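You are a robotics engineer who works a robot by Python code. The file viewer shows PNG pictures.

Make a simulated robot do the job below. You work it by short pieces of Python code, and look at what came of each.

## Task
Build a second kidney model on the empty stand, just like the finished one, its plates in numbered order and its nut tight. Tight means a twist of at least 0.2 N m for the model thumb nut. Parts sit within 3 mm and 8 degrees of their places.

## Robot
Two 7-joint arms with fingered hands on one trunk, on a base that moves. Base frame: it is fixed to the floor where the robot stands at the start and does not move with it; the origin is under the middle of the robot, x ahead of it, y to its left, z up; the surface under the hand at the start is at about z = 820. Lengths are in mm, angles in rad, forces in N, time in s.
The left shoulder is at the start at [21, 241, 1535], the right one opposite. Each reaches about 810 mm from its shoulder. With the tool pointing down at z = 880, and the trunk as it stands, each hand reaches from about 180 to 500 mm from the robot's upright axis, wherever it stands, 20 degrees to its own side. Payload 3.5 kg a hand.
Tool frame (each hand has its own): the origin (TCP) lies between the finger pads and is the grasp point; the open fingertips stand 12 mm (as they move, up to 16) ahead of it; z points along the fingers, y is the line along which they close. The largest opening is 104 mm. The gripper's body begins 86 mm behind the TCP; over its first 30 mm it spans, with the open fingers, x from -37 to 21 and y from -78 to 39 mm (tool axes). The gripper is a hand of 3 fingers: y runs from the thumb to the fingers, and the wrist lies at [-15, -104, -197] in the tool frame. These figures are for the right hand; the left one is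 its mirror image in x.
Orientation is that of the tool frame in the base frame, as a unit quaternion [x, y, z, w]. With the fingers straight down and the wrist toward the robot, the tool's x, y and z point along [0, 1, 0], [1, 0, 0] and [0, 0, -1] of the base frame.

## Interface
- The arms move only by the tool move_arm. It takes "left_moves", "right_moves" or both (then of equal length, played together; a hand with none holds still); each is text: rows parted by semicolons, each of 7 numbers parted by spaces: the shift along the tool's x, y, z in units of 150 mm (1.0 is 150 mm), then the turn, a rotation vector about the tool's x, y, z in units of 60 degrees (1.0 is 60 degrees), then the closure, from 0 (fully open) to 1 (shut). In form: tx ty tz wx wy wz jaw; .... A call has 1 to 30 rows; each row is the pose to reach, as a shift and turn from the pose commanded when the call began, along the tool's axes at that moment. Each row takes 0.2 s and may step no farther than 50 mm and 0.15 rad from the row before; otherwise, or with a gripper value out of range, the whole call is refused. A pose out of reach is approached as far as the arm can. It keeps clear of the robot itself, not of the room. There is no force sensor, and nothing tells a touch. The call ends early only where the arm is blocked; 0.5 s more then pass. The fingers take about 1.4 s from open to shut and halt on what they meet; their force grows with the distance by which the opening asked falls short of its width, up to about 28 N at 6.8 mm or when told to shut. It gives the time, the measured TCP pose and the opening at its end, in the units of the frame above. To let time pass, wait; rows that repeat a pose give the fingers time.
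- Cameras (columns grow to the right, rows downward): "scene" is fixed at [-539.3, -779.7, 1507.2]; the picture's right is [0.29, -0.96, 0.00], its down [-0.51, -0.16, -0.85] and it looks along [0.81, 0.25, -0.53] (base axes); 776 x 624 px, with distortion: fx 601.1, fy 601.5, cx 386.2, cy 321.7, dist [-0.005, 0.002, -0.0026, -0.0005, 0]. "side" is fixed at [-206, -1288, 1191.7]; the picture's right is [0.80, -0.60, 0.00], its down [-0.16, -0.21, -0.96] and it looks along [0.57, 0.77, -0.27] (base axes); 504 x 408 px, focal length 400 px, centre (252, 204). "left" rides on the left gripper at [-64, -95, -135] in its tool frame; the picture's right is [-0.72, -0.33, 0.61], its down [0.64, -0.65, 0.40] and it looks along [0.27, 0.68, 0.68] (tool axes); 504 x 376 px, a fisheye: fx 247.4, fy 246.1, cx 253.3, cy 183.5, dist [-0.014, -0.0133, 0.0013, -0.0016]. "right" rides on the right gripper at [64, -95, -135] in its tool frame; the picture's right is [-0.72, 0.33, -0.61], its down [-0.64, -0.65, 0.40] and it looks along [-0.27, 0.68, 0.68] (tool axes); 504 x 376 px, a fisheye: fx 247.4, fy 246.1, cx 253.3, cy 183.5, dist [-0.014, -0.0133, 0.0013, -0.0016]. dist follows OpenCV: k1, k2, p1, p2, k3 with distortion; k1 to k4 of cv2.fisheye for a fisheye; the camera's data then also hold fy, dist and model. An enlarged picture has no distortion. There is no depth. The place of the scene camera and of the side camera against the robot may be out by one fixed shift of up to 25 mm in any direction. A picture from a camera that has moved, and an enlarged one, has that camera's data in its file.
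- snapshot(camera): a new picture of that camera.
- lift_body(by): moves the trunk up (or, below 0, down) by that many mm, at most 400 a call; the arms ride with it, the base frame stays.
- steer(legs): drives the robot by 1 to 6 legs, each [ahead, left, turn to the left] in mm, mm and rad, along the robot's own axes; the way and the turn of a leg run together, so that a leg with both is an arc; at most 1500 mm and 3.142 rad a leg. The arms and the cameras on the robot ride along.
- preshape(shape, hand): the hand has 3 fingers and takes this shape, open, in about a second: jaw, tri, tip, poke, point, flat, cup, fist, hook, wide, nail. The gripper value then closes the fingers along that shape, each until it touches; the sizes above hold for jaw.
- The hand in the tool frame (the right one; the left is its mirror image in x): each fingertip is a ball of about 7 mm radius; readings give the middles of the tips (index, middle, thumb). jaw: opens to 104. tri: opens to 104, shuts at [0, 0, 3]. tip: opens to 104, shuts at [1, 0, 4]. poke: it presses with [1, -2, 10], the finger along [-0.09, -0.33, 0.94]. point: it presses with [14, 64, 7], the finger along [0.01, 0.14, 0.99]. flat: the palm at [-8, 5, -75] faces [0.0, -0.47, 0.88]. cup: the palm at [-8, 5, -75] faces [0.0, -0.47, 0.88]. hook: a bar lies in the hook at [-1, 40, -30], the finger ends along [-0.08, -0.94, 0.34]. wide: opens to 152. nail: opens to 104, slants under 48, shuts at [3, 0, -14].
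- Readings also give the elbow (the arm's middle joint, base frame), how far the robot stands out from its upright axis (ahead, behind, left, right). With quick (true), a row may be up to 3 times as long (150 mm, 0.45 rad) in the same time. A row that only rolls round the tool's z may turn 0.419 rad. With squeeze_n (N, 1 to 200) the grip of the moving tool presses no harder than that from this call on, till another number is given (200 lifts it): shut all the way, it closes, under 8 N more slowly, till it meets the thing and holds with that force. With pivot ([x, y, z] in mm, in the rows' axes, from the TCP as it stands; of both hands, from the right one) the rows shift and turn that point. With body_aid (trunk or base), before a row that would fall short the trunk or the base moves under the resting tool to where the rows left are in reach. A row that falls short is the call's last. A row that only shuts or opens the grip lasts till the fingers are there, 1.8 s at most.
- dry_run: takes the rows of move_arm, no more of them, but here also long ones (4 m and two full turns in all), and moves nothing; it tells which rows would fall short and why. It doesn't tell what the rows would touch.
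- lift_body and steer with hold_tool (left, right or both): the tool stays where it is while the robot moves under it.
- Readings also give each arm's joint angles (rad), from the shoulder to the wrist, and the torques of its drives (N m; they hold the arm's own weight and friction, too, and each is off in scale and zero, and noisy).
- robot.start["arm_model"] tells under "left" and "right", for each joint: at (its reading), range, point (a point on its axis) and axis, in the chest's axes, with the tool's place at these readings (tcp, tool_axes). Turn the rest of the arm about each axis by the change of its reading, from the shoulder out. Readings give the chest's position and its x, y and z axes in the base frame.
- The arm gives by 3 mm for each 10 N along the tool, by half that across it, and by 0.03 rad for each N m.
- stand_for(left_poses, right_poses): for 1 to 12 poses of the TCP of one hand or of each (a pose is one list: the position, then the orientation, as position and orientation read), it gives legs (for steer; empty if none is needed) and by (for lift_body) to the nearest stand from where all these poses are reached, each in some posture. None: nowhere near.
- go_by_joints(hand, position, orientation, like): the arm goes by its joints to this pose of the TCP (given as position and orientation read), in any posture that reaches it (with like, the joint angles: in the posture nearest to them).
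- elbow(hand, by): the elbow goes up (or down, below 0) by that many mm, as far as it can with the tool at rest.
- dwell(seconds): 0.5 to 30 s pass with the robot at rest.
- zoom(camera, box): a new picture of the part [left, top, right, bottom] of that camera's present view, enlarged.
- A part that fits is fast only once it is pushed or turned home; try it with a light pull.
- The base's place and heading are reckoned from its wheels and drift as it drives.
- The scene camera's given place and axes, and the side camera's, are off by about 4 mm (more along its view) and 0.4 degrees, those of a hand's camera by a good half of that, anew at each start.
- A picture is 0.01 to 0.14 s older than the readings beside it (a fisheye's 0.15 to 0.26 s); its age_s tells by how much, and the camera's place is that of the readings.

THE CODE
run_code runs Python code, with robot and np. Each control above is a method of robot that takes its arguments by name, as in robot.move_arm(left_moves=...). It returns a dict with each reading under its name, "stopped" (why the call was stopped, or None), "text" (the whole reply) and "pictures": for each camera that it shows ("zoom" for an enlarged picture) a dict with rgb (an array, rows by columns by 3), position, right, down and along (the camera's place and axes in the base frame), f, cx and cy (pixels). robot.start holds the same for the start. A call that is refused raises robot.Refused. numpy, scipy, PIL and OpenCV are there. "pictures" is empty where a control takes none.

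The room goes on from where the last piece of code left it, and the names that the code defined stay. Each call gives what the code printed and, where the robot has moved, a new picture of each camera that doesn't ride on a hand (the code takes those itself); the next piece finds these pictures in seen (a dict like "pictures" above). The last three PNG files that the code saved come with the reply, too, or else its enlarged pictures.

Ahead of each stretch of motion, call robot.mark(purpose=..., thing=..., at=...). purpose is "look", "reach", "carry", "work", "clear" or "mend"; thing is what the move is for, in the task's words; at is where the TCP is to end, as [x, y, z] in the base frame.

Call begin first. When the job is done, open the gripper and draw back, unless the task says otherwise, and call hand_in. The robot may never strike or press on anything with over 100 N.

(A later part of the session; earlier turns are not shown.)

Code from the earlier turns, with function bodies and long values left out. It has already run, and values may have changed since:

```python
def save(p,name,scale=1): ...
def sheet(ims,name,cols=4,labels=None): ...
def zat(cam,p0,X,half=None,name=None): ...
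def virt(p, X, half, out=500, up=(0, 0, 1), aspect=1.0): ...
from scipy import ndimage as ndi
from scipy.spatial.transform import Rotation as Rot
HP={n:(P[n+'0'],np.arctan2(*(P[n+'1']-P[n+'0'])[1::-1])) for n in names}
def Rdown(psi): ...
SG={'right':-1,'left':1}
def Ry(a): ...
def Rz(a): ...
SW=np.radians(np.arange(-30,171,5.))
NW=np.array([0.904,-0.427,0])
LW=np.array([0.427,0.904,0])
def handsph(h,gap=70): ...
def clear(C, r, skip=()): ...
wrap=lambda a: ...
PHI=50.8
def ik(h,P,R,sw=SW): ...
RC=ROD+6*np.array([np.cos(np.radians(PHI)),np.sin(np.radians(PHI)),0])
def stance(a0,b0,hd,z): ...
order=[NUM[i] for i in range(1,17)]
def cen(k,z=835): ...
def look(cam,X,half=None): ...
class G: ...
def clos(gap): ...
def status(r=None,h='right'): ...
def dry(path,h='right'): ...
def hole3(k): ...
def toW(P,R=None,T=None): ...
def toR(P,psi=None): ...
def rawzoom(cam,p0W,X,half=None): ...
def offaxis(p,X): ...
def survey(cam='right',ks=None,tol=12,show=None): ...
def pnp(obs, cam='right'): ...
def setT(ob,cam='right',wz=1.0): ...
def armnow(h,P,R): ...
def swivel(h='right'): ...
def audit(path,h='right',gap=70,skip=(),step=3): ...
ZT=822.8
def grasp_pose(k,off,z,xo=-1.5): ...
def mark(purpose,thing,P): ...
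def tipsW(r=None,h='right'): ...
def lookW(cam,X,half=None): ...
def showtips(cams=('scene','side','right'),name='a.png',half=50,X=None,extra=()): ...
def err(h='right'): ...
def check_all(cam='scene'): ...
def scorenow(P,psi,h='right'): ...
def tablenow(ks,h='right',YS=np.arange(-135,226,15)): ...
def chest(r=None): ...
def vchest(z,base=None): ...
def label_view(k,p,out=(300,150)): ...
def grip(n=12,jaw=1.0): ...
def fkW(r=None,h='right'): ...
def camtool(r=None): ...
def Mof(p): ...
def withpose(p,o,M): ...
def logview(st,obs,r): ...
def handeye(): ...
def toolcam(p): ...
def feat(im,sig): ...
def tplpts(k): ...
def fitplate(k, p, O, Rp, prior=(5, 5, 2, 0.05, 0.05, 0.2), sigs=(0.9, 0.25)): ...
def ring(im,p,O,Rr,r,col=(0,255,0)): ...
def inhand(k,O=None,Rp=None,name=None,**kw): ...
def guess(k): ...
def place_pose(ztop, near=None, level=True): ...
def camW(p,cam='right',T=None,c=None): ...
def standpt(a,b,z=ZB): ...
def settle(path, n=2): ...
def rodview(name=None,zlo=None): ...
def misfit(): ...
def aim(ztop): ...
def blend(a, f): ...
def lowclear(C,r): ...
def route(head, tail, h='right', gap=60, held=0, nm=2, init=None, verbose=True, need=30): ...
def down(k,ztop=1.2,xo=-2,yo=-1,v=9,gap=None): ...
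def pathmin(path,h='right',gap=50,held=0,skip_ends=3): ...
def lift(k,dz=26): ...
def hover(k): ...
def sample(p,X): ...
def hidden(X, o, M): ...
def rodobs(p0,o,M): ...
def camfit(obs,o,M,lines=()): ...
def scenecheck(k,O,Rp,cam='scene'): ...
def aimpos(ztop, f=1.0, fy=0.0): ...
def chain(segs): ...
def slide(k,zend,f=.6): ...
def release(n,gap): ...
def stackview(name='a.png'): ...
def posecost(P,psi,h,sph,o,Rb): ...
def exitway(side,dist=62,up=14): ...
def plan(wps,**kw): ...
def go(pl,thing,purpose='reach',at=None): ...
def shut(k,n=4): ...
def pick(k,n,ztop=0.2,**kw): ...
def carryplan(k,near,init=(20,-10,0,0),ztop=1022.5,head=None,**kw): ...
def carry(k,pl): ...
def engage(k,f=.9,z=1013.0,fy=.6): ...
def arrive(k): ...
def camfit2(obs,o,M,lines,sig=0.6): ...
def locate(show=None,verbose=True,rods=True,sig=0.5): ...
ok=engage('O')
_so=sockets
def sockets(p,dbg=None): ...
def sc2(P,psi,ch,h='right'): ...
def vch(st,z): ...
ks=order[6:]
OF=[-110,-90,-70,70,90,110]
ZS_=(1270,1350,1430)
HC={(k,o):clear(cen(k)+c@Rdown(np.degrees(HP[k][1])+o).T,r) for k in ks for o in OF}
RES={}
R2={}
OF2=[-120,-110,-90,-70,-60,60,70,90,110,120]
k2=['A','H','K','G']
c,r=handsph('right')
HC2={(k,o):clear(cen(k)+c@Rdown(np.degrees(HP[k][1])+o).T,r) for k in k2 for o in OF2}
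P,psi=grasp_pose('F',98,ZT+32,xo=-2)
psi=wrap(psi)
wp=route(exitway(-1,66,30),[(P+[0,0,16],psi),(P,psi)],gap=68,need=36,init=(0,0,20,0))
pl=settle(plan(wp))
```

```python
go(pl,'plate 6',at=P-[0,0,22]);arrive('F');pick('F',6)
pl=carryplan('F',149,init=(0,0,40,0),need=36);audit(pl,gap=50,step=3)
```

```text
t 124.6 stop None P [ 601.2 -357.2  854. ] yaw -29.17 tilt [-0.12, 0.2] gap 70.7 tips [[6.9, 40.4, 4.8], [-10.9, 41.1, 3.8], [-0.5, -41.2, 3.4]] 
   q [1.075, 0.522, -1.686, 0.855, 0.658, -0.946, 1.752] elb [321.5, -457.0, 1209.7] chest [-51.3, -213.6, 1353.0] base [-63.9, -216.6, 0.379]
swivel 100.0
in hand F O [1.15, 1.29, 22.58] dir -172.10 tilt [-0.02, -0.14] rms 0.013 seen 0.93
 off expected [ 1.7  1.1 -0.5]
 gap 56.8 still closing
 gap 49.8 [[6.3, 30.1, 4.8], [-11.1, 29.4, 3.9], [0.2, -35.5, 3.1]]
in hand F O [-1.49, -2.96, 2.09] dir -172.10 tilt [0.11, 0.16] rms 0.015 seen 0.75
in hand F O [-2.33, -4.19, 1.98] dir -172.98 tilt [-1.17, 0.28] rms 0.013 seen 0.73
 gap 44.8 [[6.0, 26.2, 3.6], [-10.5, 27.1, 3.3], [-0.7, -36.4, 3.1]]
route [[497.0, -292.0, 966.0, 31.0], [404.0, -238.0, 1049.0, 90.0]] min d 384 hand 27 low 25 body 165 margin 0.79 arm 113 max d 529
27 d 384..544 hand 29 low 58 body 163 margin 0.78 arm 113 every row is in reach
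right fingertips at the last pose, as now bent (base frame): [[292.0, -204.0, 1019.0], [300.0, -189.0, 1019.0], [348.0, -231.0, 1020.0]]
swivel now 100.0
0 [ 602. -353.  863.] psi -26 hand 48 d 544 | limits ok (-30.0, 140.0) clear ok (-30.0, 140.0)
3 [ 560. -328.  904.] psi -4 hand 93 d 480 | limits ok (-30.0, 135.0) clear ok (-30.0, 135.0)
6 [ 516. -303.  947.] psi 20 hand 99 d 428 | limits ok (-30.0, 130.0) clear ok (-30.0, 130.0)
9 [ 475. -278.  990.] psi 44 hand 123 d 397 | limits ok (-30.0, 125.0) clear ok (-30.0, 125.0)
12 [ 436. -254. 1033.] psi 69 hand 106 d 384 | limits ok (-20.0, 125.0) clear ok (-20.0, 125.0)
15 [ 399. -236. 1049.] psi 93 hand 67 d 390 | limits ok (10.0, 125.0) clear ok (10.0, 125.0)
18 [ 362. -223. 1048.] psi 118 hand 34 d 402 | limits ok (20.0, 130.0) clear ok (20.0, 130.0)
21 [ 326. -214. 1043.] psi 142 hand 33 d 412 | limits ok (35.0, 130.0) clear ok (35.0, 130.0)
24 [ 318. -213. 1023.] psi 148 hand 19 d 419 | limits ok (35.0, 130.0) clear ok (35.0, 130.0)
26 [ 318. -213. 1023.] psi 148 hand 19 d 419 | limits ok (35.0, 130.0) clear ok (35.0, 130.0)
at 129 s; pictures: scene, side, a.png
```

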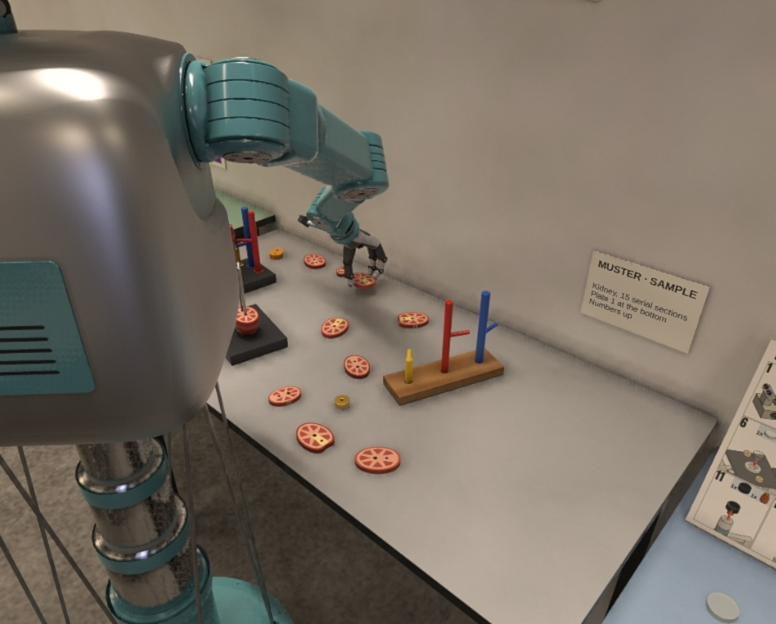

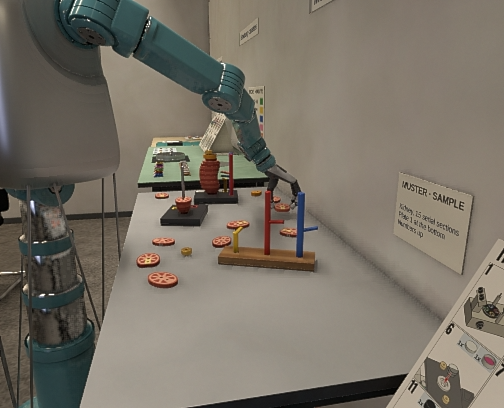

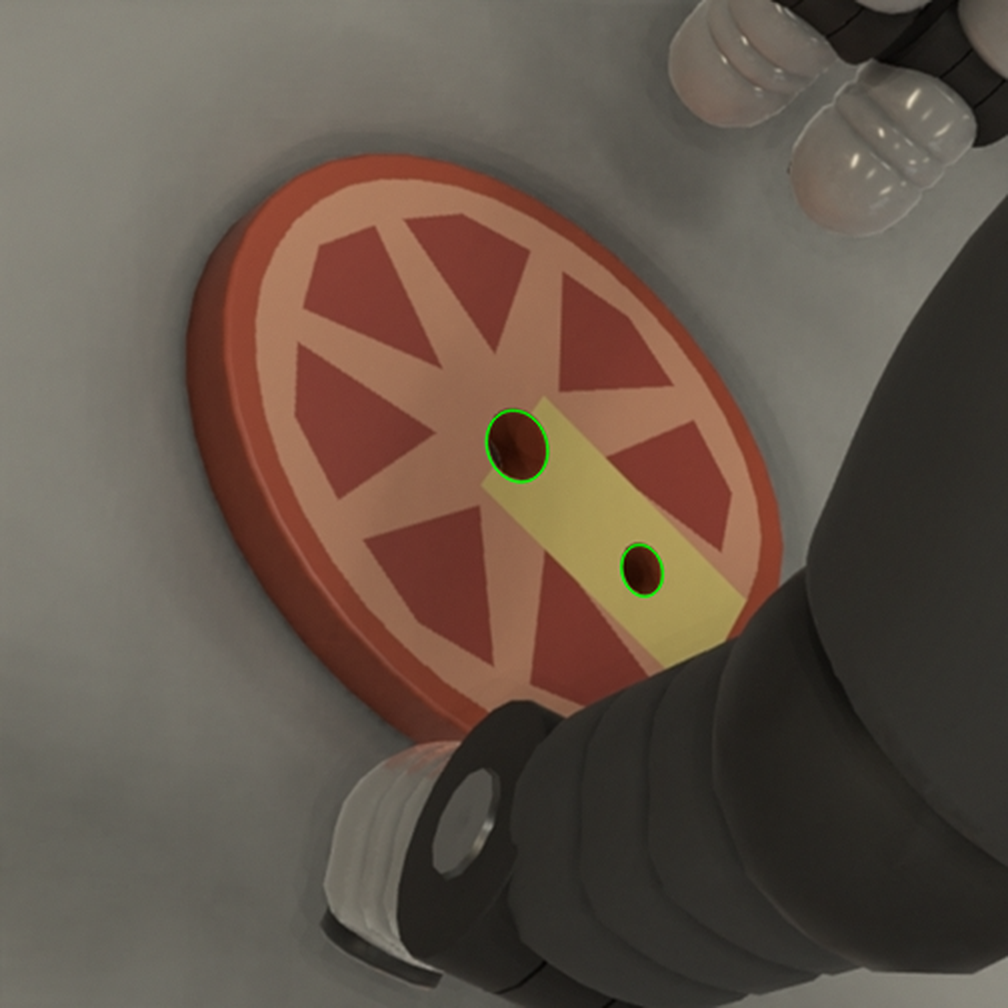

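```python
def thread(k,n,zend=941):
    O=G.Pw+G.Rw@G.hO;Rp=G.Rw@G.hR
    assert np.linalg.norm(O[:2]-G.rod[:2])<3.2 and 1018.3<O[2]<1026 and G.hO[2]<4 and np.degrees(np.hypot(*Rp[:2,2]))<3.2,'check by eye'
    ok=engage(k);print('engaged',ok)
    if ok: slide(k,zend)
carry('F',pl);thread('F',6)
```

```text
t 134.4 stop None P [ 315.8 -212.7 1024. ] yaw 148.25 tilt [0.03, 0.41] gap 44.9 tips [[6.0, 26.2, 3.6], [-10.5, 27.1, 3.3], [-0.7, -36.4, 3.1]] 
   q [1.492, 0.737, -1.855, 1.733, 2.11, -1.054, -1.471] elb [344.2, -510.0, 1317.9] chest [-51.7, -213.9, 1354.5] base [-63.9, -216.6, 0.379]
swivel 100.0
in hand F O [-2.55, -4.29, 2.09] dir -173.09 tilt [-1.68, 0.48] rms 0.018 seen 0.74
 cam off [-0.45, 0.19, 0.6] [-0.2, 0.22, -0.17] rms 0.009 sd [0.13, 0.12] ['A', 'J', 'K', 'blue', 'red'] rod pts 14 stand [322.55, -217.61] 50.82
 big hole off [-0.29, 0.03] top z 1022.8 yaw off -0.10 tilt [1.23, 0.39]
in hand F O [-2.57, -4.33, 2.01] dir -173.13 tilt [-1.27, 0.48] rms 0.018 seen 0.74
 cam off [-1.04, 0.06, 0.7] [-0.25, 0.16, -0.25] rms 0.012 sd [0.15, 0.13] ['A', 'J', 'K', 'blue', 'red'] rod pts 10 stand [322.62, -217.63] 50.92
 big hole off [-0.37, 0.14] top z 1013.0 yaw off -0.19 tilt [0.82, 0.41]
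 shift in grip -0.08 mm, 0.41 deg
engaged True
in hand F O [-2.69, -4.4, 1.95] dir -173.50 tilt [-0.8, 0.37] rms 0.038 seen 0.71
at 138 s; pictures: scene, side, a.png
```

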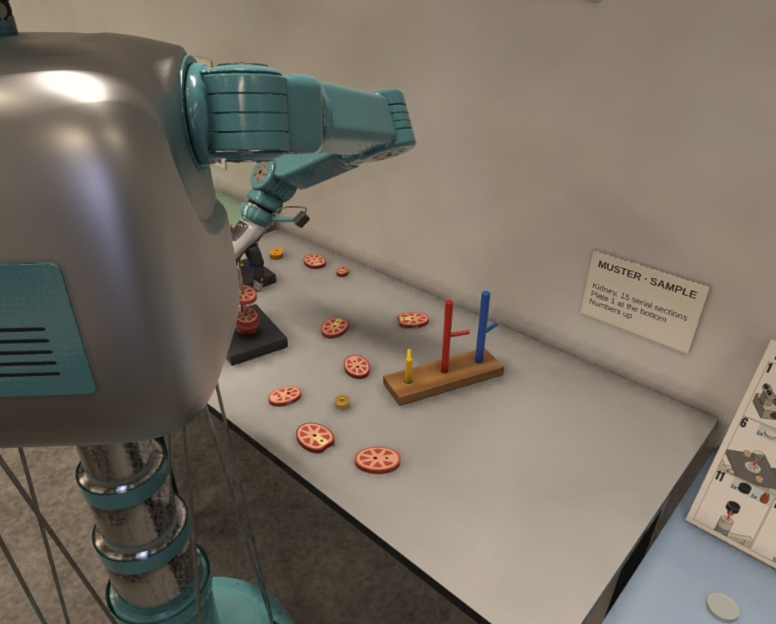

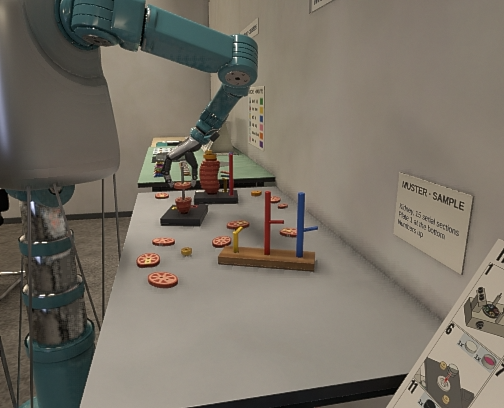

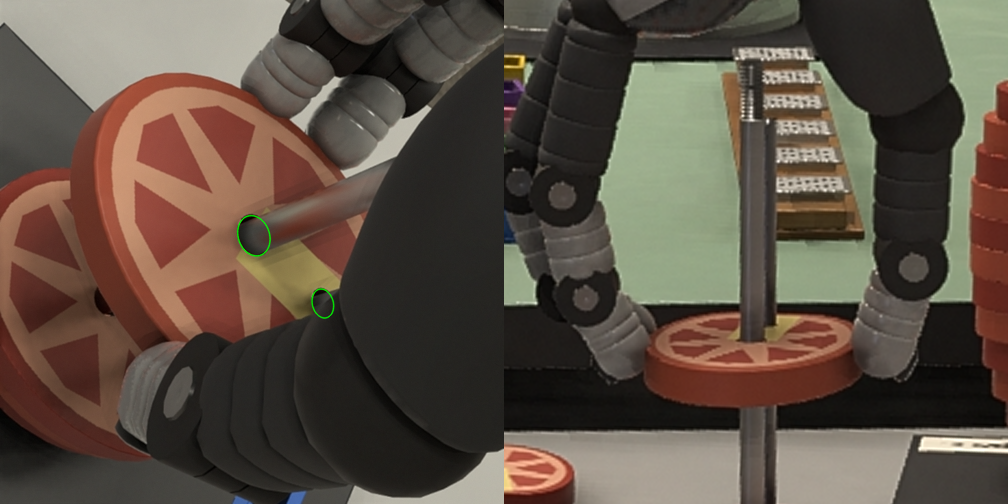

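```python
release(6,70);stackview()
R2={};OF2=[-115,-105,-90,-75,75,90,105,115]
HC2={(k,o):clear(cen(k)+c@Rdown(np.degrees(HP[k][1])+o).T,r) for k in k2 for o in OF2}
for a0 in (-40,-20,0,20):
 for b0 in range(-150,1,25):
  for hd in (5,10,15,20,25,30):
    st=stance(a0,b0,hd,0)
    for z in (1352,):
        ch=vch(st,z);plc={o:min(sc2(np.r_[RC[:2],zz],PHI+o,ch) for zz in (1030,950)) for o in OF2}
        R2[a0,b0,hd,z]={k:max((min(HC2[k,o],sc2(cen(k),np.degrees(HP[k][1])+o,ch),plc[o])-0.15*abs(abs(o)-90),o) for o in OF2 if HC2[k,o]>0) for k in k2}
for s in sorted(R2,key=lambda s:-min(R2[s][k][0] for k in 'AH'))[:10]: print(s,' '.join('%s:%d(%d)'%((k,)+R2[s][k]) for k in k2))
```

```text
(-40, -125, 25, 1352) A:16(115) H:13(-90) K:13(-90) G:56(75)
(-40, -150, 30, 1352) A:11(115) H:13(-90) K:13(-90) G:53(75)
(0, -75, 10, 1352) A:10(115) H:13(-90) K:19(105) G:56(75)
(-20, -125, 25, 1352) A:17(115) H:10(-90) K:10(-90) G:58(90)
(0, -100, 15, 1352) A:10(115) H:13(-90) K:13(-90) G:53(90)
(-40, -75, 15, 1352) A:25(115) H:9(-105) K:20(90) G:40(75)
(-20, -100, 20, 1352) A:22(115) H:9(-90) K:11(105) G:51(75)
(-20, -150, 30, 1352) A:13(115) H:9(-90) K:9(-90) G:57(90)
(-20, -75, 15, 1352) A:24(115) H:9(-90) K:18(115) G:55(75)
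(20, -75, 10, 1352) A:9(115) H:10(-90) K:14(90) G:58(90)
at 139 s; pictures: scene, side, a.png
```

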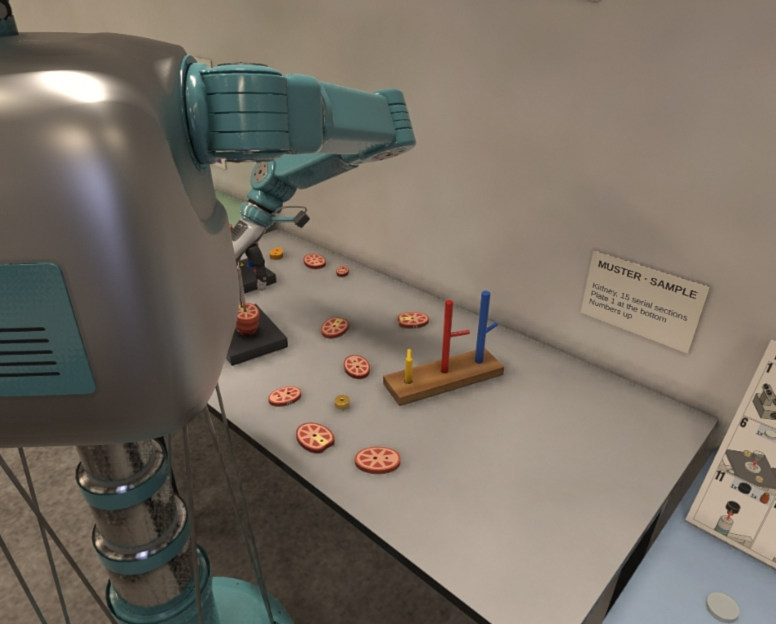

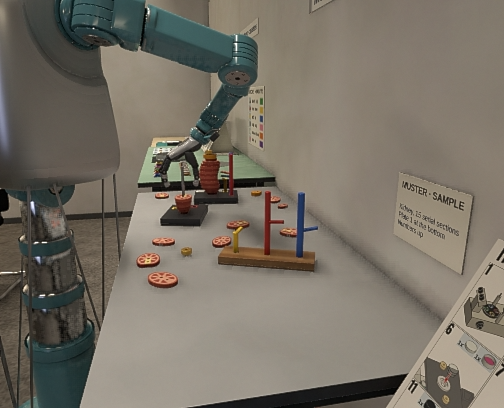

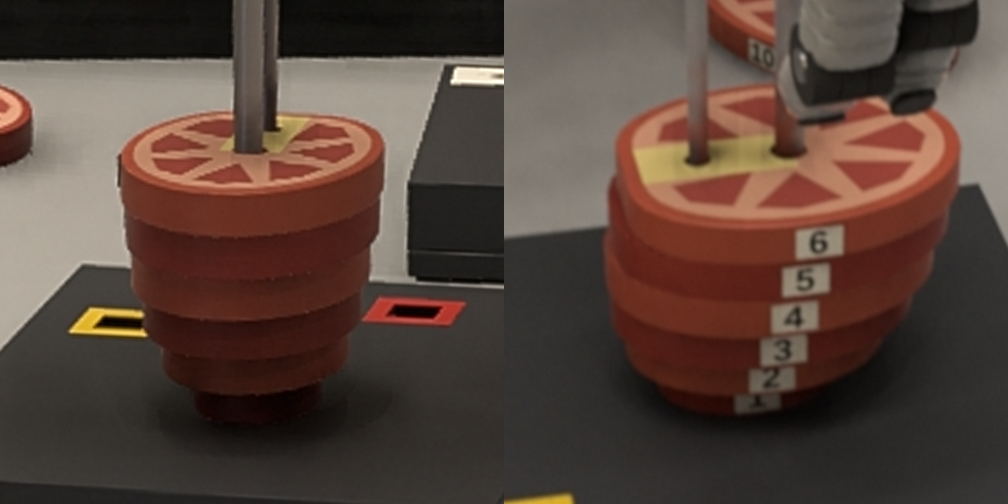

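```python
def drive(a0,b0,hd,**kw):
    x,y,th=G.r['robot x, y, heading'];b=toW([x,y,0]);thw=th+G.T[3];tg=a0*NW+b0*LW;dth=np.radians(hd)-thw
    k=1 if abs(dth)<1e-4 else (dth/2)/np.sin(dth/2);leg=(Rz(-thw-dth/2)@np.r_[(tg-b)[:2],0])*k
    old={h:G.cmd[h] for h in SG};r=robot.steer(legs=[[float(leg[0]),float(leg[1]),float(dth)]],**kw);G.r=r
    x2,y2,th2=r['robot x, y, heading'];U=Rz(th2-th)
    for h in SG:
        G.cmd[h]=(U@(old[h][0]-[x,y,0])+[x2,y2,0],U@old[h][1]);G.psi[h]+=np.degrees(th2-th)
    status(r);print(leg,'cmd err',err(),fkW()[0]-G.cmd['right'][0])
wp=exitway(-1,62,50)+[([372,-125,1040],115),([370,-95,1045],60)]
pl=plan(wp);audit(pl,gap=70,step=2)
go(pl,'plate 7',at=[396,103,834]);drive(-20,-90,17)
ob=survey(tol=16);print([x[0] for x in ob[::2]])
for k,X,z,uv,Y in ob[::2]: print(k,Y-X)
```

```text
swivel now 105.00000000000001
0 [ 320. -209.  955.] psi 148 hand 18 d 448 | limits ok (25.0, 135.0) clear ok (25.0, 135.0)
2 [ 350. -161.  991.] psi 148 hand 43 d 480 | limits ok (25.0, 130.0) clear ok (25.0, 130.0)
4 [ 367. -136. 1024.] psi 133 hand 67 d 473 | limits ok (15.0, 130.0) clear ok (15.0, 130.0)
6 [ 372. -127. 1039.] psi 117 hand 72 d 449 | limits ok (5.0, 130.0) clear ok (5.0, 130.0)
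8 [ 372. -115. 1042.] psi 100 hand 70 d 425 | limits ok (-10.0, 135.0) clear ok (-10.0, 135.0)
10 [ 372. -105. 1044.] psi 84 hand 71 d 403 | limits ok (-15.0, 135.0) clear ok (-15.0, 135.0)
12 [ 371.  -97. 1045.] psi 68 hand 74 d 384 | limits ok (-15.0, 140.0) clear ok (-15.0, 140.0)
14 [ 370.  -95. 1045.] psi 59 hand 76 d 378 | limits ok (-15.0, 140.0) clear ok (-15.0, 140.0)
t 142.2 stop None P [ 370.4  -94.7 1044.8] yaw 59.73 tilt [-0.14, -0.08] gap 68.8 tips [[6.7, 42.1, 4.2], [-10.9, 40.4, 4.1], [0.8, -44.8, 3.3]] 
   q [1.634, 0.532, -1.983, 1.923, 0.831, -0.785, 1.1] elb [360.6, -449.8, 1349.3] chest [-50.6, -213.3, 1355.2] base [-63.9, -216.6, 0.379]
swivel 105.00000000000001
t 143.9 stop None P [ 383.2   18.8 1045.7] yaw 55.81 tilt [-0.14, -0.08] gap 68.8 tips [[6.7, 42.1, 4.2], [-10.9, 40.4, 4.1], [0.8, -44.8, 3.3]] 
   q [1.635, 0.532, -1.983, 1.922, 0.833, -0.784, 1.098] elb [344.7, -334.9, 1350.2] chest [-46.4, -69.4, 1355.1] base [-59.0, -75.2, 0.31]
[ 53.7 133.7   0. ] cmd err (array([0.9, 2.6, 0.7]), array([-0.1,  0.1, -0.2])) [0.3 3.1 0.2]
['A', 'C']
A [-1.4 -0.2  0. ]
C [-1.3  1.   0. ]
at 144 s; pictures: scene, side, 700_zoom.png, 701_zoom.png, 702_zoom.png
```

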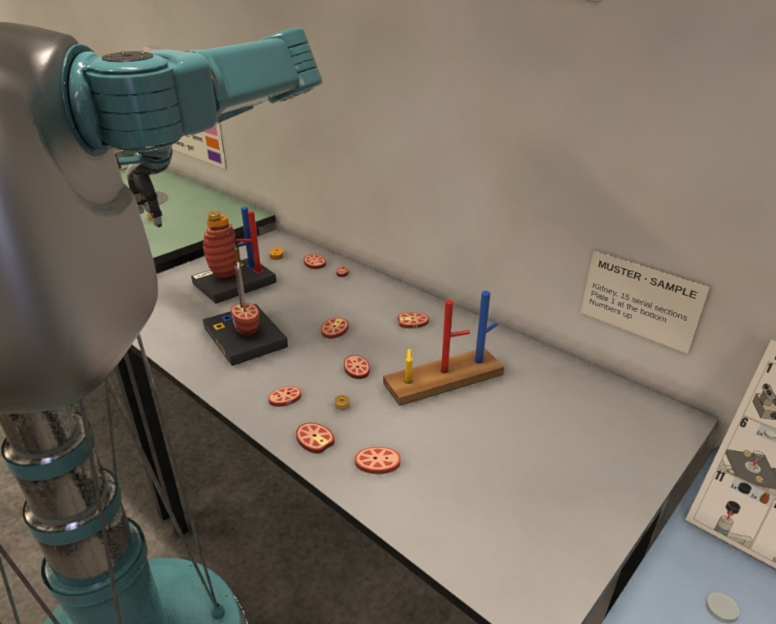

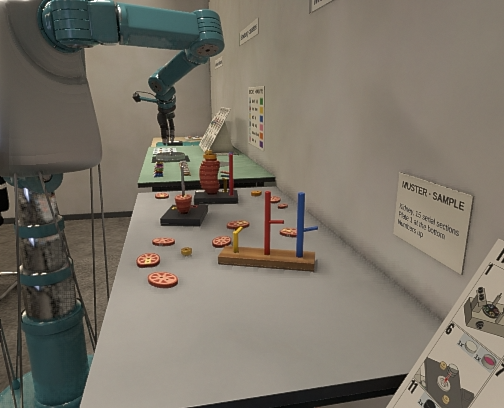

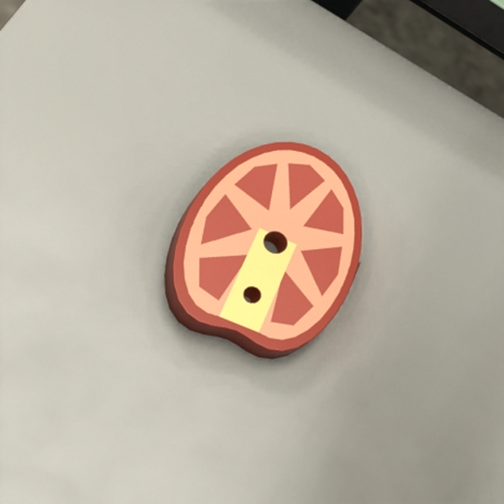

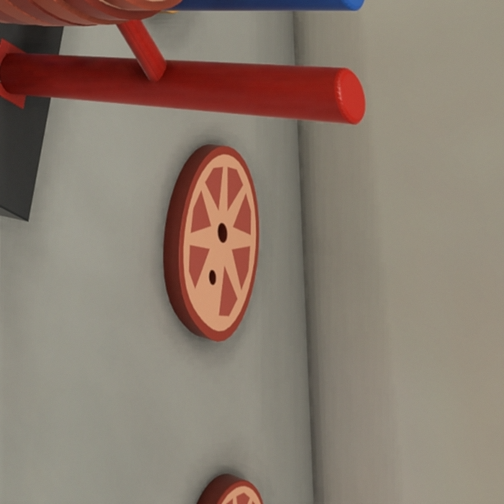

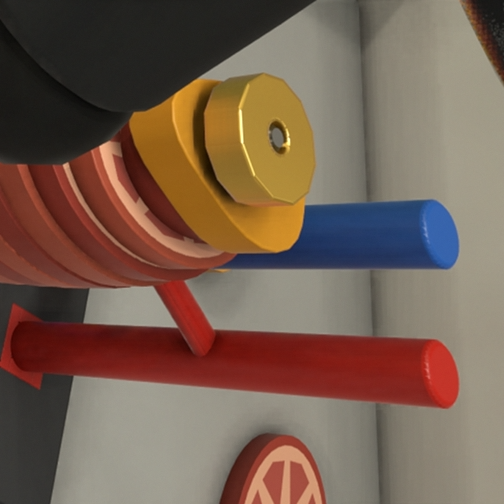

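```python
def retie(rods=False):
    # re-tie the command frame to the world from the present view
    obs=survey(tol=16);pw=camW(robot.snapshot(camera='right')['pictures']['right']);o,M,e,sd=camfit(obs,pw['position'],Mof(pw))
    Rw=M@G.cM.T;Pw=o-Rw@G.ct;G.T[3]+=0.7*Rot.from_matrix(M@Mof(pw).T).as_rotvec()[2];d=Pw-toW(G.cmd['right'][0]);G.T[:2]+=d[:2]
    print('retie',d,sd[:3],sorted({x[0] for x in obs}),'T',G.T[:3],np.degrees(G.T[3]));return o,M
o,M=retie()
p0=robot.snapshot(camera='right')['pictures']['right'];X=np.array([570,-60,900.]);z=withpose(zat('right',withpose(p0,o,M),X,60),o,M);SV1=virt(z,X,75,out=900);save(SV1,'a.png')
tablenow(['A','H','K','G'])
P,psi=grasp_pose('A',112,ZT+32,xo=-2);psi=wrap(psi);print(P,psi)
pl=settle(plan([(P+[-3,-22,110],psi+20),(P+[0,0,20],psi),(P,psi)],jaw=clos(70)));audit(pl+[(P-[0,0,22],)+pl[-1][1:]],gap=68,step=2);print(len(pl),pathmin(pl,gap=68),dry(pl+[(P-[0,0,23],)+pl[-1][1:]])[:170])
```

```text
retie [ 0.3 -0.2  0.6] [0.8 1.2 1. ] ['A', 'C'] T [-0.5 -5.3  1.3] -0.7825063937055552
      -135-120-105 -90 -75 -60 -45 -30 -15   0  15  30  45  60  75  90 105 120 135 150 165 180 195 210 225
rod     40  32  19   7   .   6  15   7   0   .   .   0   6  15  24  34  45  54  62  69  61  55  50  43  40
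A        .   .   .   .   .   .   .   .   .  18  32  40  42  36  24   7   .   .   .   .   .   .   .   .   .
H        .   .   .  15  34  49  58  60  55  43  26   6   .   .   .   .   .   .   .   .   .   .   .   .   .
K       48  43  37  30  31  32  14  15  15  18  23  29  36  42  45  42  39  38  50  56  56  56  54  52  48
G       26  23  31  39  27  21  31  38  35  51  78  99  97  77  56  36  18   4   .   .   .   .   .  10  26
[390.5 113.1 853.5] 2.1618088810597555
swivel now 105.00000000000001
0 [ 383.   23. 1042.] psi 53 hand 94 d 381 | limits ok (-15.0, 140.0) clear ok (-15.0, 140.0)
2 [ 385.   56. 1018.] psi 40 hand 103 d 405 | limits ok (-10.0, 140.0) clear ok (-10.0, 140.0)
4 [387.  85. 975.] psi 25 hand 108 d 446 | limits ok (-10.0, 140.0) clear ok (-10.0, 140.0)
6 [389. 105. 927.] psi 10 hand 113 d 493 | limits ok (-5.0, 140.0) clear ok (-5.0, 140.0)
8 [391. 113. 867.] psi 2 hand 114 d 540 | limits ok (0.0, 130.0) clear ok (0.0, 130.0)
10 [391. 113. 854.] psi 2 hand 114 d 547 | limits ok (5.0, 130.0) clear ok (5.0, 130.0)
12 [391. 113. 854.] psi 2 hand 114 d 547 | limits ok (5.0, 130.0) clear ok (5.0, 130.0)
13 [391. 113. 832.] psi 2 hand 114 d 559 | limits ok (5.0, 125.0) clear ok (5.0, 125.0)
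13 d 381..547 hand 105 low 50 body 155 margin 0.34 arm 74 every row is in reach
right fingertips at the last pose, as now bent (base frame): [[432.0, 122.0, 827.0], [432.0, 105.0, 827.0], [347.0, 113.0, 828.0]]
at 144 s; pictures: scene, side, a.png
```

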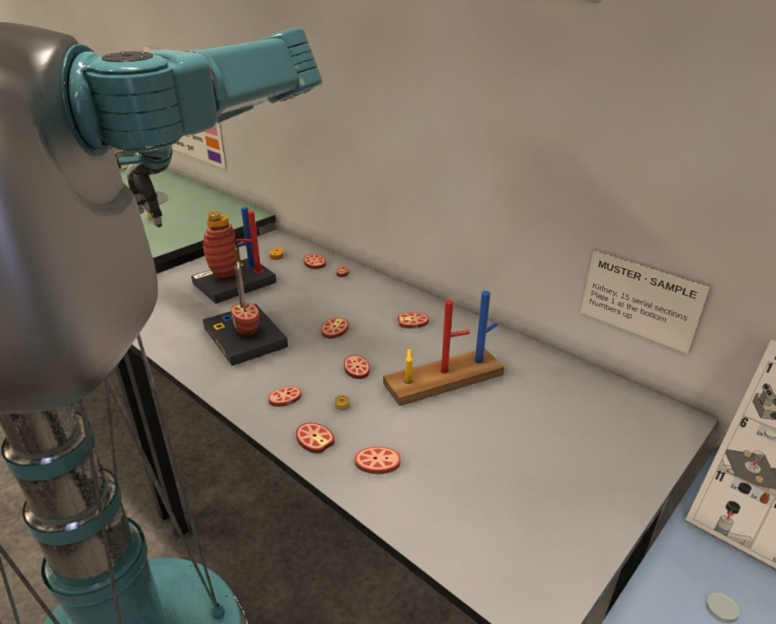

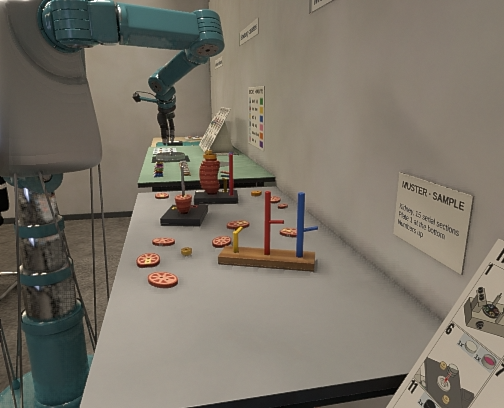

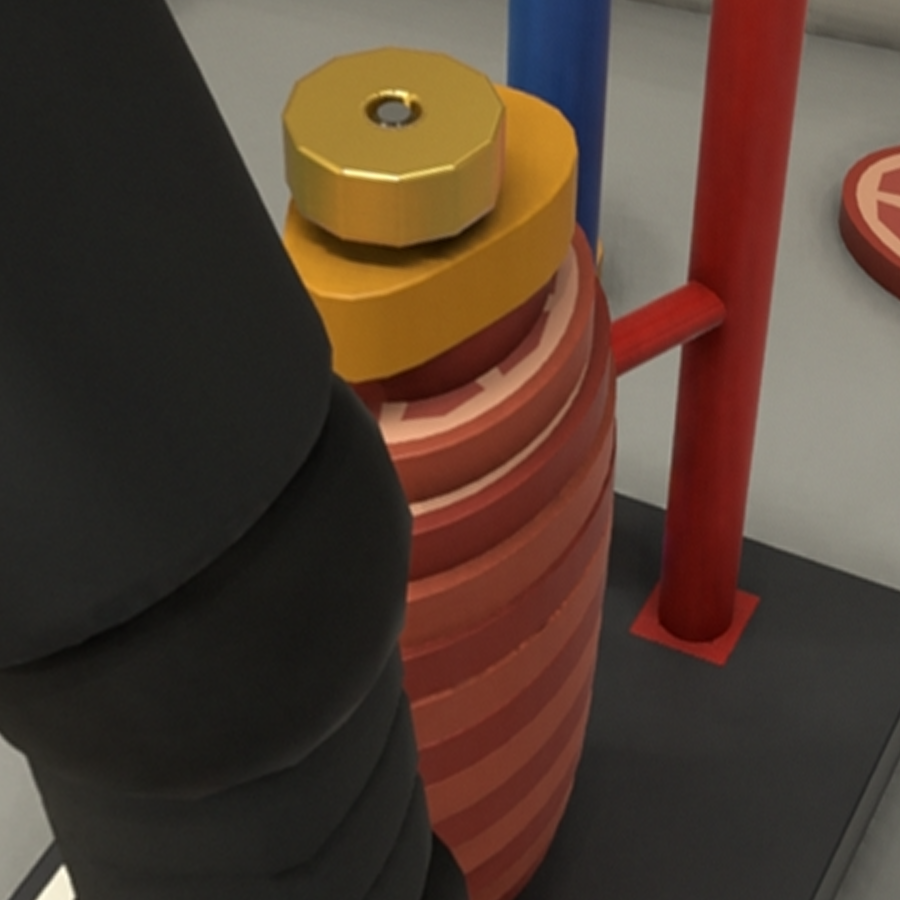

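```python
go(pl,'plate 7',at=P-[0,0,22]);arrive('A')
p0=robot.snapshot(camera='right')['pictures']['right'];pw=camW(p0);X=np.array([570,-50,885.]);z=zat('right',pw,X,45)
if z is not None:
    locate(rods=False);SV2=virt(withpose(z,G.pw['position'],Mof(G.pw)),X,60,out=900);save(SV2,'b.png')
pick('A',7)
pl=carryplan('A',163,init=(0,0,50,0),need=36);audit(pl,gap=52,step=3)
```

```text
t 146.5 stop None P [390.8 115.3 852.5] yaw 1.78 tilt [0.0, 0.0] gap 68.8 tips [[6.7, 42.1, 4.2], [-10.9, 40.4, 4.1], [0.8, -44.8, 3.3]] 
   q [0.948, -0.157, -1.681, 0.869, 0.339, -1.189, 1.724] elb [241.2, -153.1, 1172.8] chest [-47.3, -71.1, 1356.4] base [-58.9, -74.8, 0.31]
swivel 75.0
in hand A O [-3.26, -0.86, 23.84] dir -158.09 tilt [0.05, -0.26] rms 0.013 seen 0.88
 off expected [-2.4 -1.3  0.7]
 cam off [1.29, 2.23, 0.7] [0.04, -0.0, -0.06] rms 0.023 sd [0.31, 0.7] ['A', 'blue', 'red', 'yel'] rod pts 0 stand [322.79, -217.92] 50.81
 gap 52.1 still closing
 gap 48.1 [[5.8, 30.3, 3.3], [-10.2, 28.3, 4.5], [-0.4, -35.9, 3.0]]
in hand A O [-2.3, -1.97, 2.28] dir -160.20 tilt [0.1, -0.13] rms 0.015 seen 0.76
in hand A O [-2.33, -2.23, 2.49] dir -160.46 tilt [-0.17, 0.03] rms 0.015 seen 0.76
 gap 47.7 [[5.8, 30.3, 3.3], [-10.2, 28.3, 4.5], [0.7, -34.9, 2.7]]
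route [[327.0, -15.0, 966.0, 55.0], [283.0, -130.0, 1050.0, 108.0]] min d 304 hand 27 low 24 body 71 margin 0.40 arm 74 max d 517
25 d 303..534 hand 29 low 63 body 71 margin 0.68 arm 74 every row is in reach
right fingertips at the last pose, as now bent (base frame): [[288.0, -208.0, 1020.0], [295.0, -193.0, 1020.0], [351.0, -224.0, 1021.0]]
swivel now 70.0
0 [387. 104. 862.] psi 4 hand 114 d 534 | limits ok (0.0, 130.0) clear ok (0.0, 130.0)
3 [359.  52. 909.] psi 26 hand 103 d 442 | limits ok (-20.0, 135.0) clear ok (-20.0, 135.0)
6 [332.  -4. 957.] psi 50 hand 111 d 366 | limits ok (-20.0, 130.0) clear ok (-20.0, 130.0)
9 [ 305.  -60. 1006.] psi 74 hand 103 d 318 | limits ok (-20.0, 125.0) clear ok (-20.0, 125.0)
12 [ 285. -112. 1045.] psi 99 hand 72 d 305 | limits ok (15.0, 120.0) clear ok (15.0, 120.0)
15 [ 285. -157. 1050.] psi 123 hand 43 d 333 | limits ok (30.0, 120.0) clear ok (30.0, 120.0)
18 [ 302. -195. 1046.] psi 147 hand 29 d 375 | limits ok (50.0, 125.0) clear ok (50.0, 125.0)
21 [ 319. -214. 1027.] psi 161 hand 24 d 405 | limits ok (60.0, 125.0) clear ok (60.0, 125.0)
24 [ 319. -214. 1024.] psi 161 hand 22 d 406 | limits ok (60.0, 125.0) clear ok (60.0, 125.0)
at 151 s; pictures: scene, side, a.png, b.png
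```

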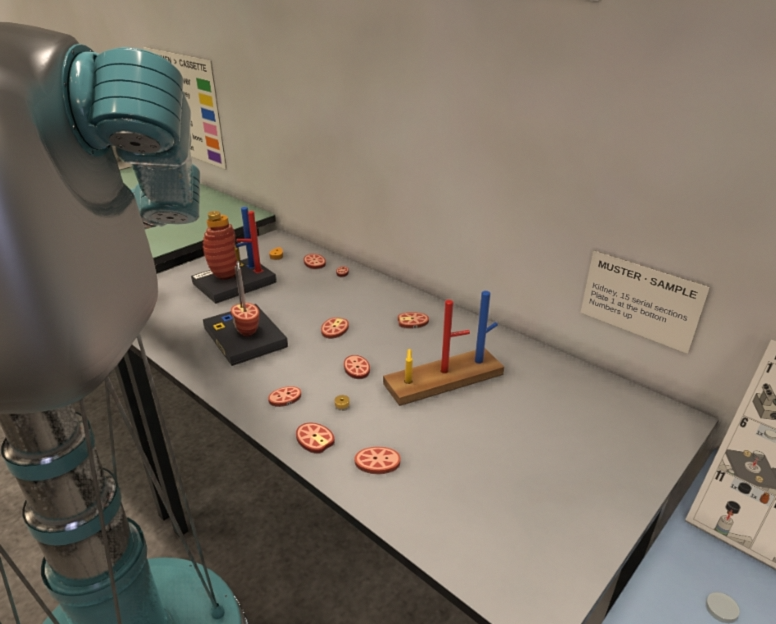

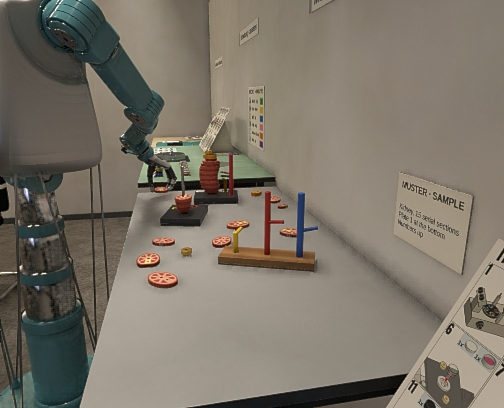

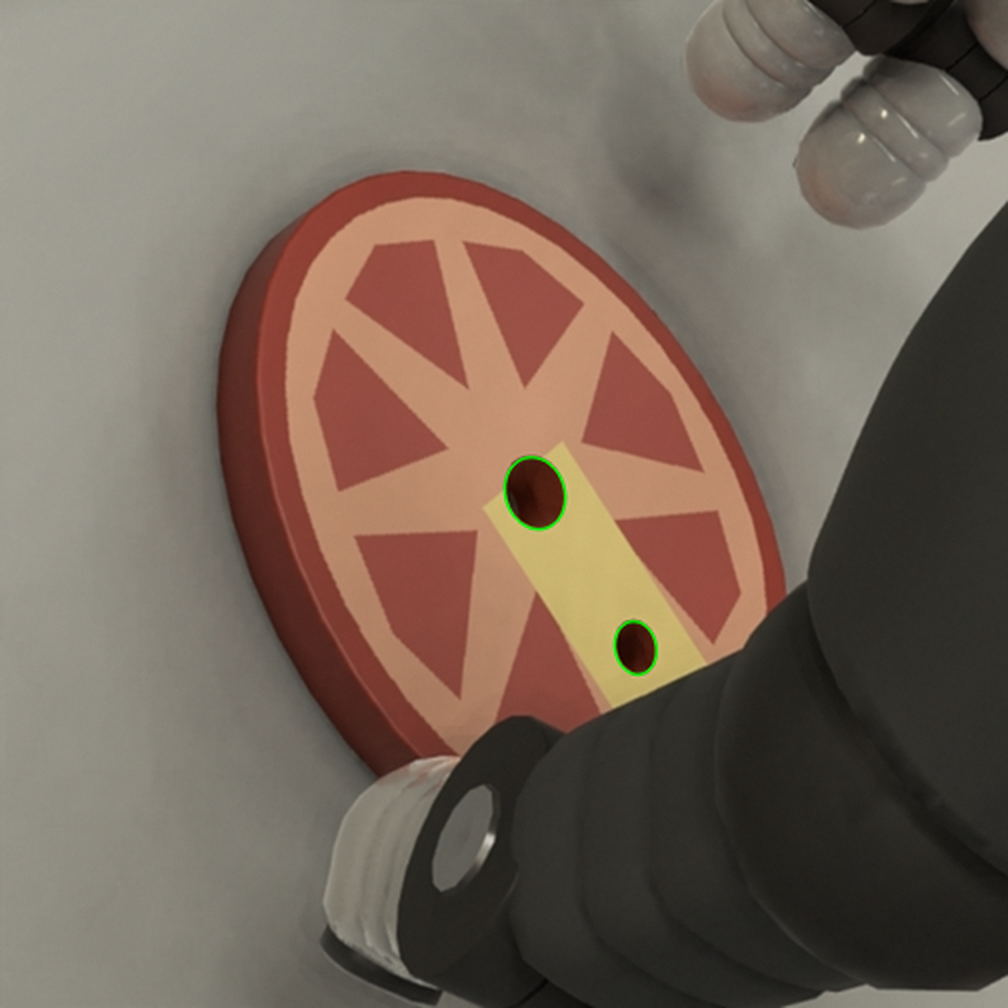

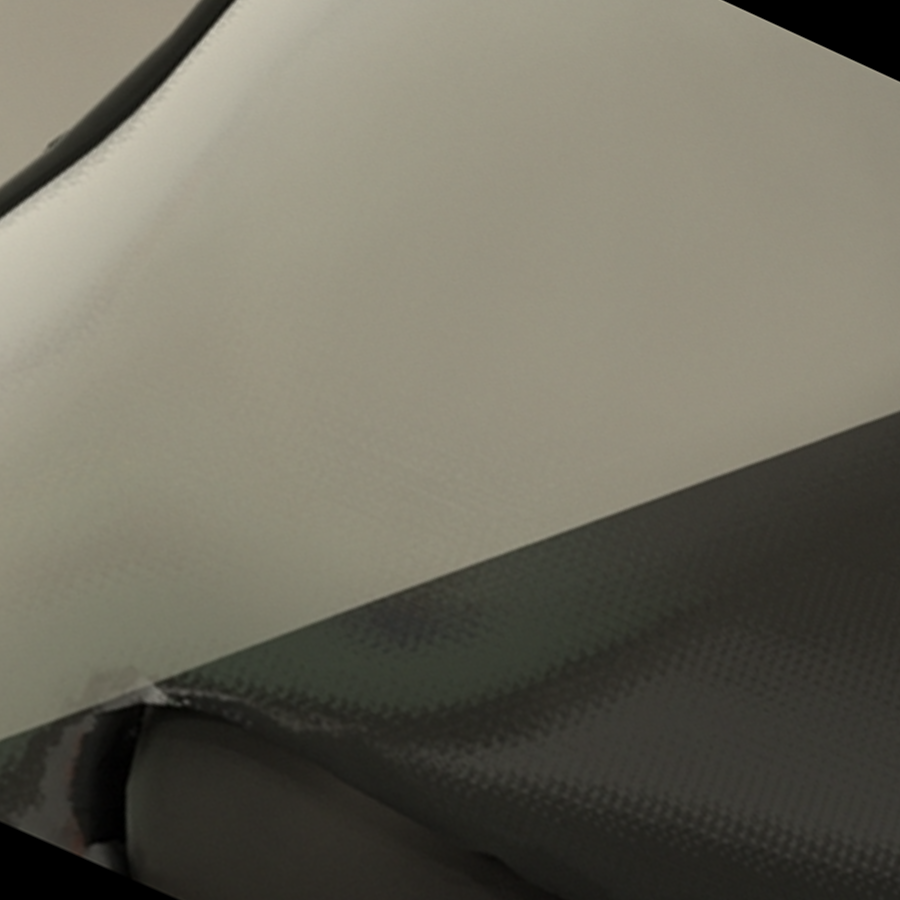

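```python
carry('A',pl);thread('A',7)
```

```text
t 156.1 stop None P [ 317.5 -212.1 1025.1] yaw 160.78 tilt [0.0, 0.0] gap 47.8 tips [[6.2, 29.0, 3.8], [-11.1, 26.6, 3.8], [-0.8, -35.7, 3.1]] 
   q [1.588, 0.96, -1.988, 1.808, 2.129, -1.267, -1.869] elb [301.6, -456.0, 1338.0] chest [-47.2, -71.1, 1356.0] base [-58.9, -74.8, 0.31]
swivel 105.00000000000001
in hand A O [-2.44, -2.76, 2.1] dir -159.85 tilt [-0.54, 0.25] rms 0.016 seen 0.74
 cam off [0.42, 3.04, 0.69] [-0.05, 0.07, -0.12] rms 0.011 sd [0.35, 0.48] ['J', 'K', 'blue', 'red'] rod pts 12 stand [322.82, -217.6] 50.91
 big hole off [2.66, 0.93] top z 1023.6 yaw off -0.83 tilt [0.41, 0.35]
in hand A O [-2.78, -2.72, 2.39] dir -160.79 tilt [0.33, 0.18] rms 0.016 seen 0.75
 cam off [-0.07, 2.11, 0.77] [-0.03, 0.06, -0.15] rms 0.010 sd [0.36, 0.48] ['J', 'K', 'blue', 'red'] rod pts 7 stand [322.84, -217.56] 50.89
 big hole off [-0.41, 0.05] top z 1012.8 yaw off 0.60 tilt [-0.4, -0.02]
 shift in grip 0.29 mm, 0.87 deg
engaged True
in hand A O [-2.79, -2.79, 2.36] dir -160.98 tilt [0.35, 0.11] rms 0.041 seen 0.71
at 159 s; pictures: scene, side, a.png
```

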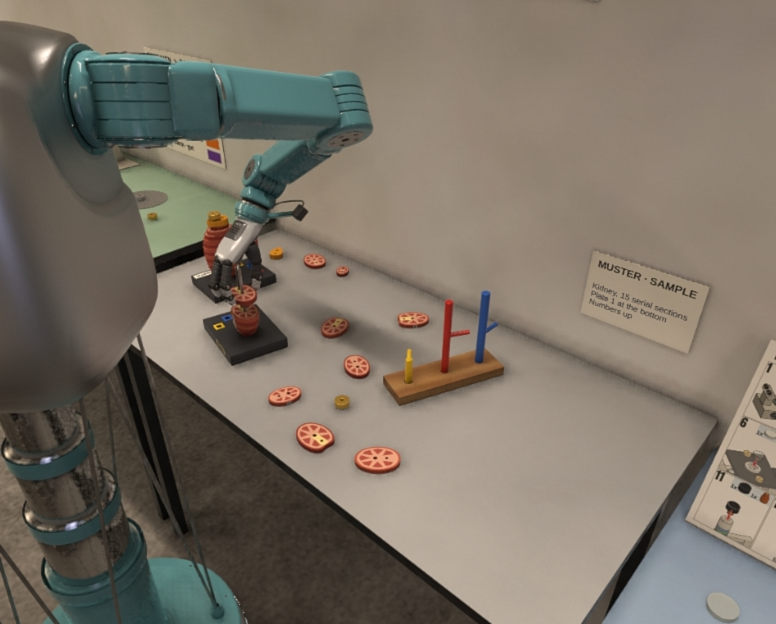

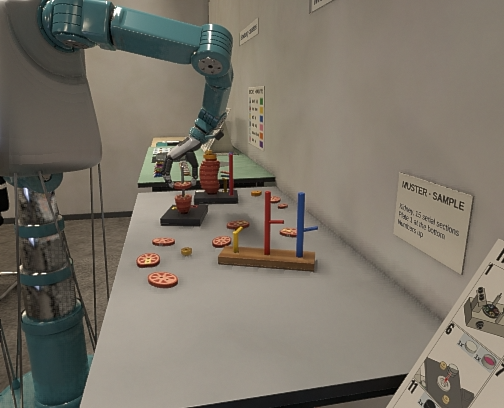

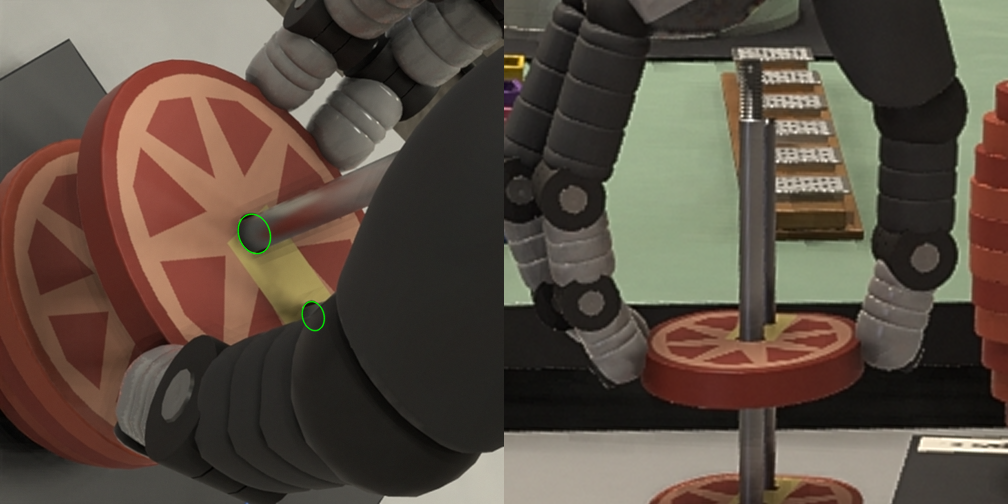

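```python
release(7,70);stackview();G.T[1]+=2.3
def rodlat(p,h0=975,h1=990):
    X=standpt(0,0,(h0+h1)/2);N=np.cross([0,0,1],X-p['position']);N/=np.linalg.norm(N);ss=np.arange(-7,7.01,.05)
    v,ok=sample(p,X+ss[:,None,None]*N+np.linspace(h0-X[2],h1-X[2],21)[None,:,None]*np.array([0,0,1.]))
    g=np.linalg.norm(ndi.gaussian_filter1d(v.mean(1),4,axis=0,order=1),axis=1)*20;n=60
    sc=np.sqrt(g[:-2*n]*g[2*n:]);s2=ss[n:-n];sc[abs(s2)>2]=0;i=np.argmax(sc);return s2[i],sc[i],N
def scenefuse(k,w=0.65):
    O=G.Pw+G.Rw@G.hO;Rp=G.Rw@G.hR;p=look('scene',O)
    try: o,Rr,e,fr=fitplate(k,p,O,Rp,prior=(2,2,.05,.01,.01,.02),sigs=(0.7,0.4))
    except Exception as ex: print(' scene fit failed');return None
    s,q,N=rodlat(p,982,997);es=N@(o-G.rod)-s;eh=N@(O-G.rod);v=O-G.pw['position'];v[2]=0;v/=np.linalg.norm(v)
    good=e<0.06 and fr>0.4 and abs(es-eh)<1.6 and abs(N@v)>0.6 and q>10
    print(' scene: sideways %.2f, hand camera %.2f (rod %.2f q %d, rms %.3f seen %.2f) %s'%(es,eh,s,q,e,fr,'used' if good else 'not used'))
    if good: G.Pw=G.Pw+v*w*(es-eh)/(N@v)
    vv=virt(p,O-[0,0,10],42,out=504);ring(vv['rgb'],vv,o,Rr,3.5);ring(vv['rgb'],vv,o+18*Rr[:,0],Rr,2.5);return vv['rgb']
def hover(k):
    inhand(k);locate();im=scenefuse(k);misfit();sheet([G.him,rodview()]+([im] if im is not None else []),'a.png',3)
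print(rodlat(look('scene',G.rod),982,997),rodlat(look('side',G.rod),982,997))
P,psi=grasp_pose('H',-98,ZT+32,xo=-2);psi=wrap(psi);print(P,psi)
wp=route(exitway(1,66,25),[(P+[0,0,16],psi),(P,psi)],gap=70,need=36,init=(0,0,20,0))
pl=settle(plan(wp));audit(pl+[(P-[0,0,22],)+pl[-1][1:]],gap=68,step=3);print(len(pl),pathmin(pl,gap=68),dry(pl+[(P-[0,0,23],)+pl[-1][1:]])[:170])
```

```text
(-0.15000000000002434, 124.96235, array([-0.5,  0.8,  0. ])) (-1.950000000000018, 43.28085, array([-0.9,  0.4,  0. ]))
[ 508.  -502.6  853.5] 16.60249986017496
route [[368.0, -354.0, 934.0, 113.0], [438.0, -428.0, 902.0, 65.0]] min d 412 hand 44 low 30 body 182 margin 0.65 arm 83 max d 527
swivel now 110.0
0 [ 315. -226.  952.] psi 161 hand 14 d 430 | limits ok (50.0, 130.0) clear ok (50.0, 130.0)
3 [ 312. -298.  960.] psi 151 hand 47 d 418 | limits ok (55.0, 125.0) clear ok (55.0, 125.0)
6 [ 347. -332.  943.] psi 127 hand 58 d 448 | limits ok (40.0, 125.0) clear ok (40.0, 125.0)
9 [ 383. -370.  927.] psi 102 hand 105 d 474 | limits ok (25.0, 130.0) clear ok (25.0, 130.0)
12 [ 418. -407.  911.] psi 78 hand 108 d 494 | limits ok (-10.0, 130.0) clear ok (-10.0, 130.0)
15 [ 454. -445.  895.] psi 54 hand 97 d 508 | limits ok (-30.0, 125.0) clear ok (-30.0, 125.0)
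18 [ 489. -483.  879.] psi 29 hand 85 d 522 | limits ok (-30.0, 145.0) clear ok (-30.0, 145.0)
21 [ 508. -503.  856.] psi 16 hand 65 d 539 | limits ok (-30.0, 155.0) clear ok (-30.0, 155.0)
24 [ 508. -503.  854.] psi 16 hand 65 d 540 | limits ok (-30.0, 155.0) clear ok (-30.0, 155.0)
25 [ 508. -503.  832.] psi 16 hand 65 d 553 | limits ok (-30.0, 160.0) clear ok (-30.0, 160.0)
25 d 407..540 hand 45 low 33 body 194 margin 0.66 arm 85 every row is in reach
right fingertips at the last pose, as now bent (base frame): [[544.0, -484.0, 827.0], [548.0, -501.0, 827.0], [463.0, -515.0, 828.0]]
at 161 s; pictures: scene, side, a.png
```

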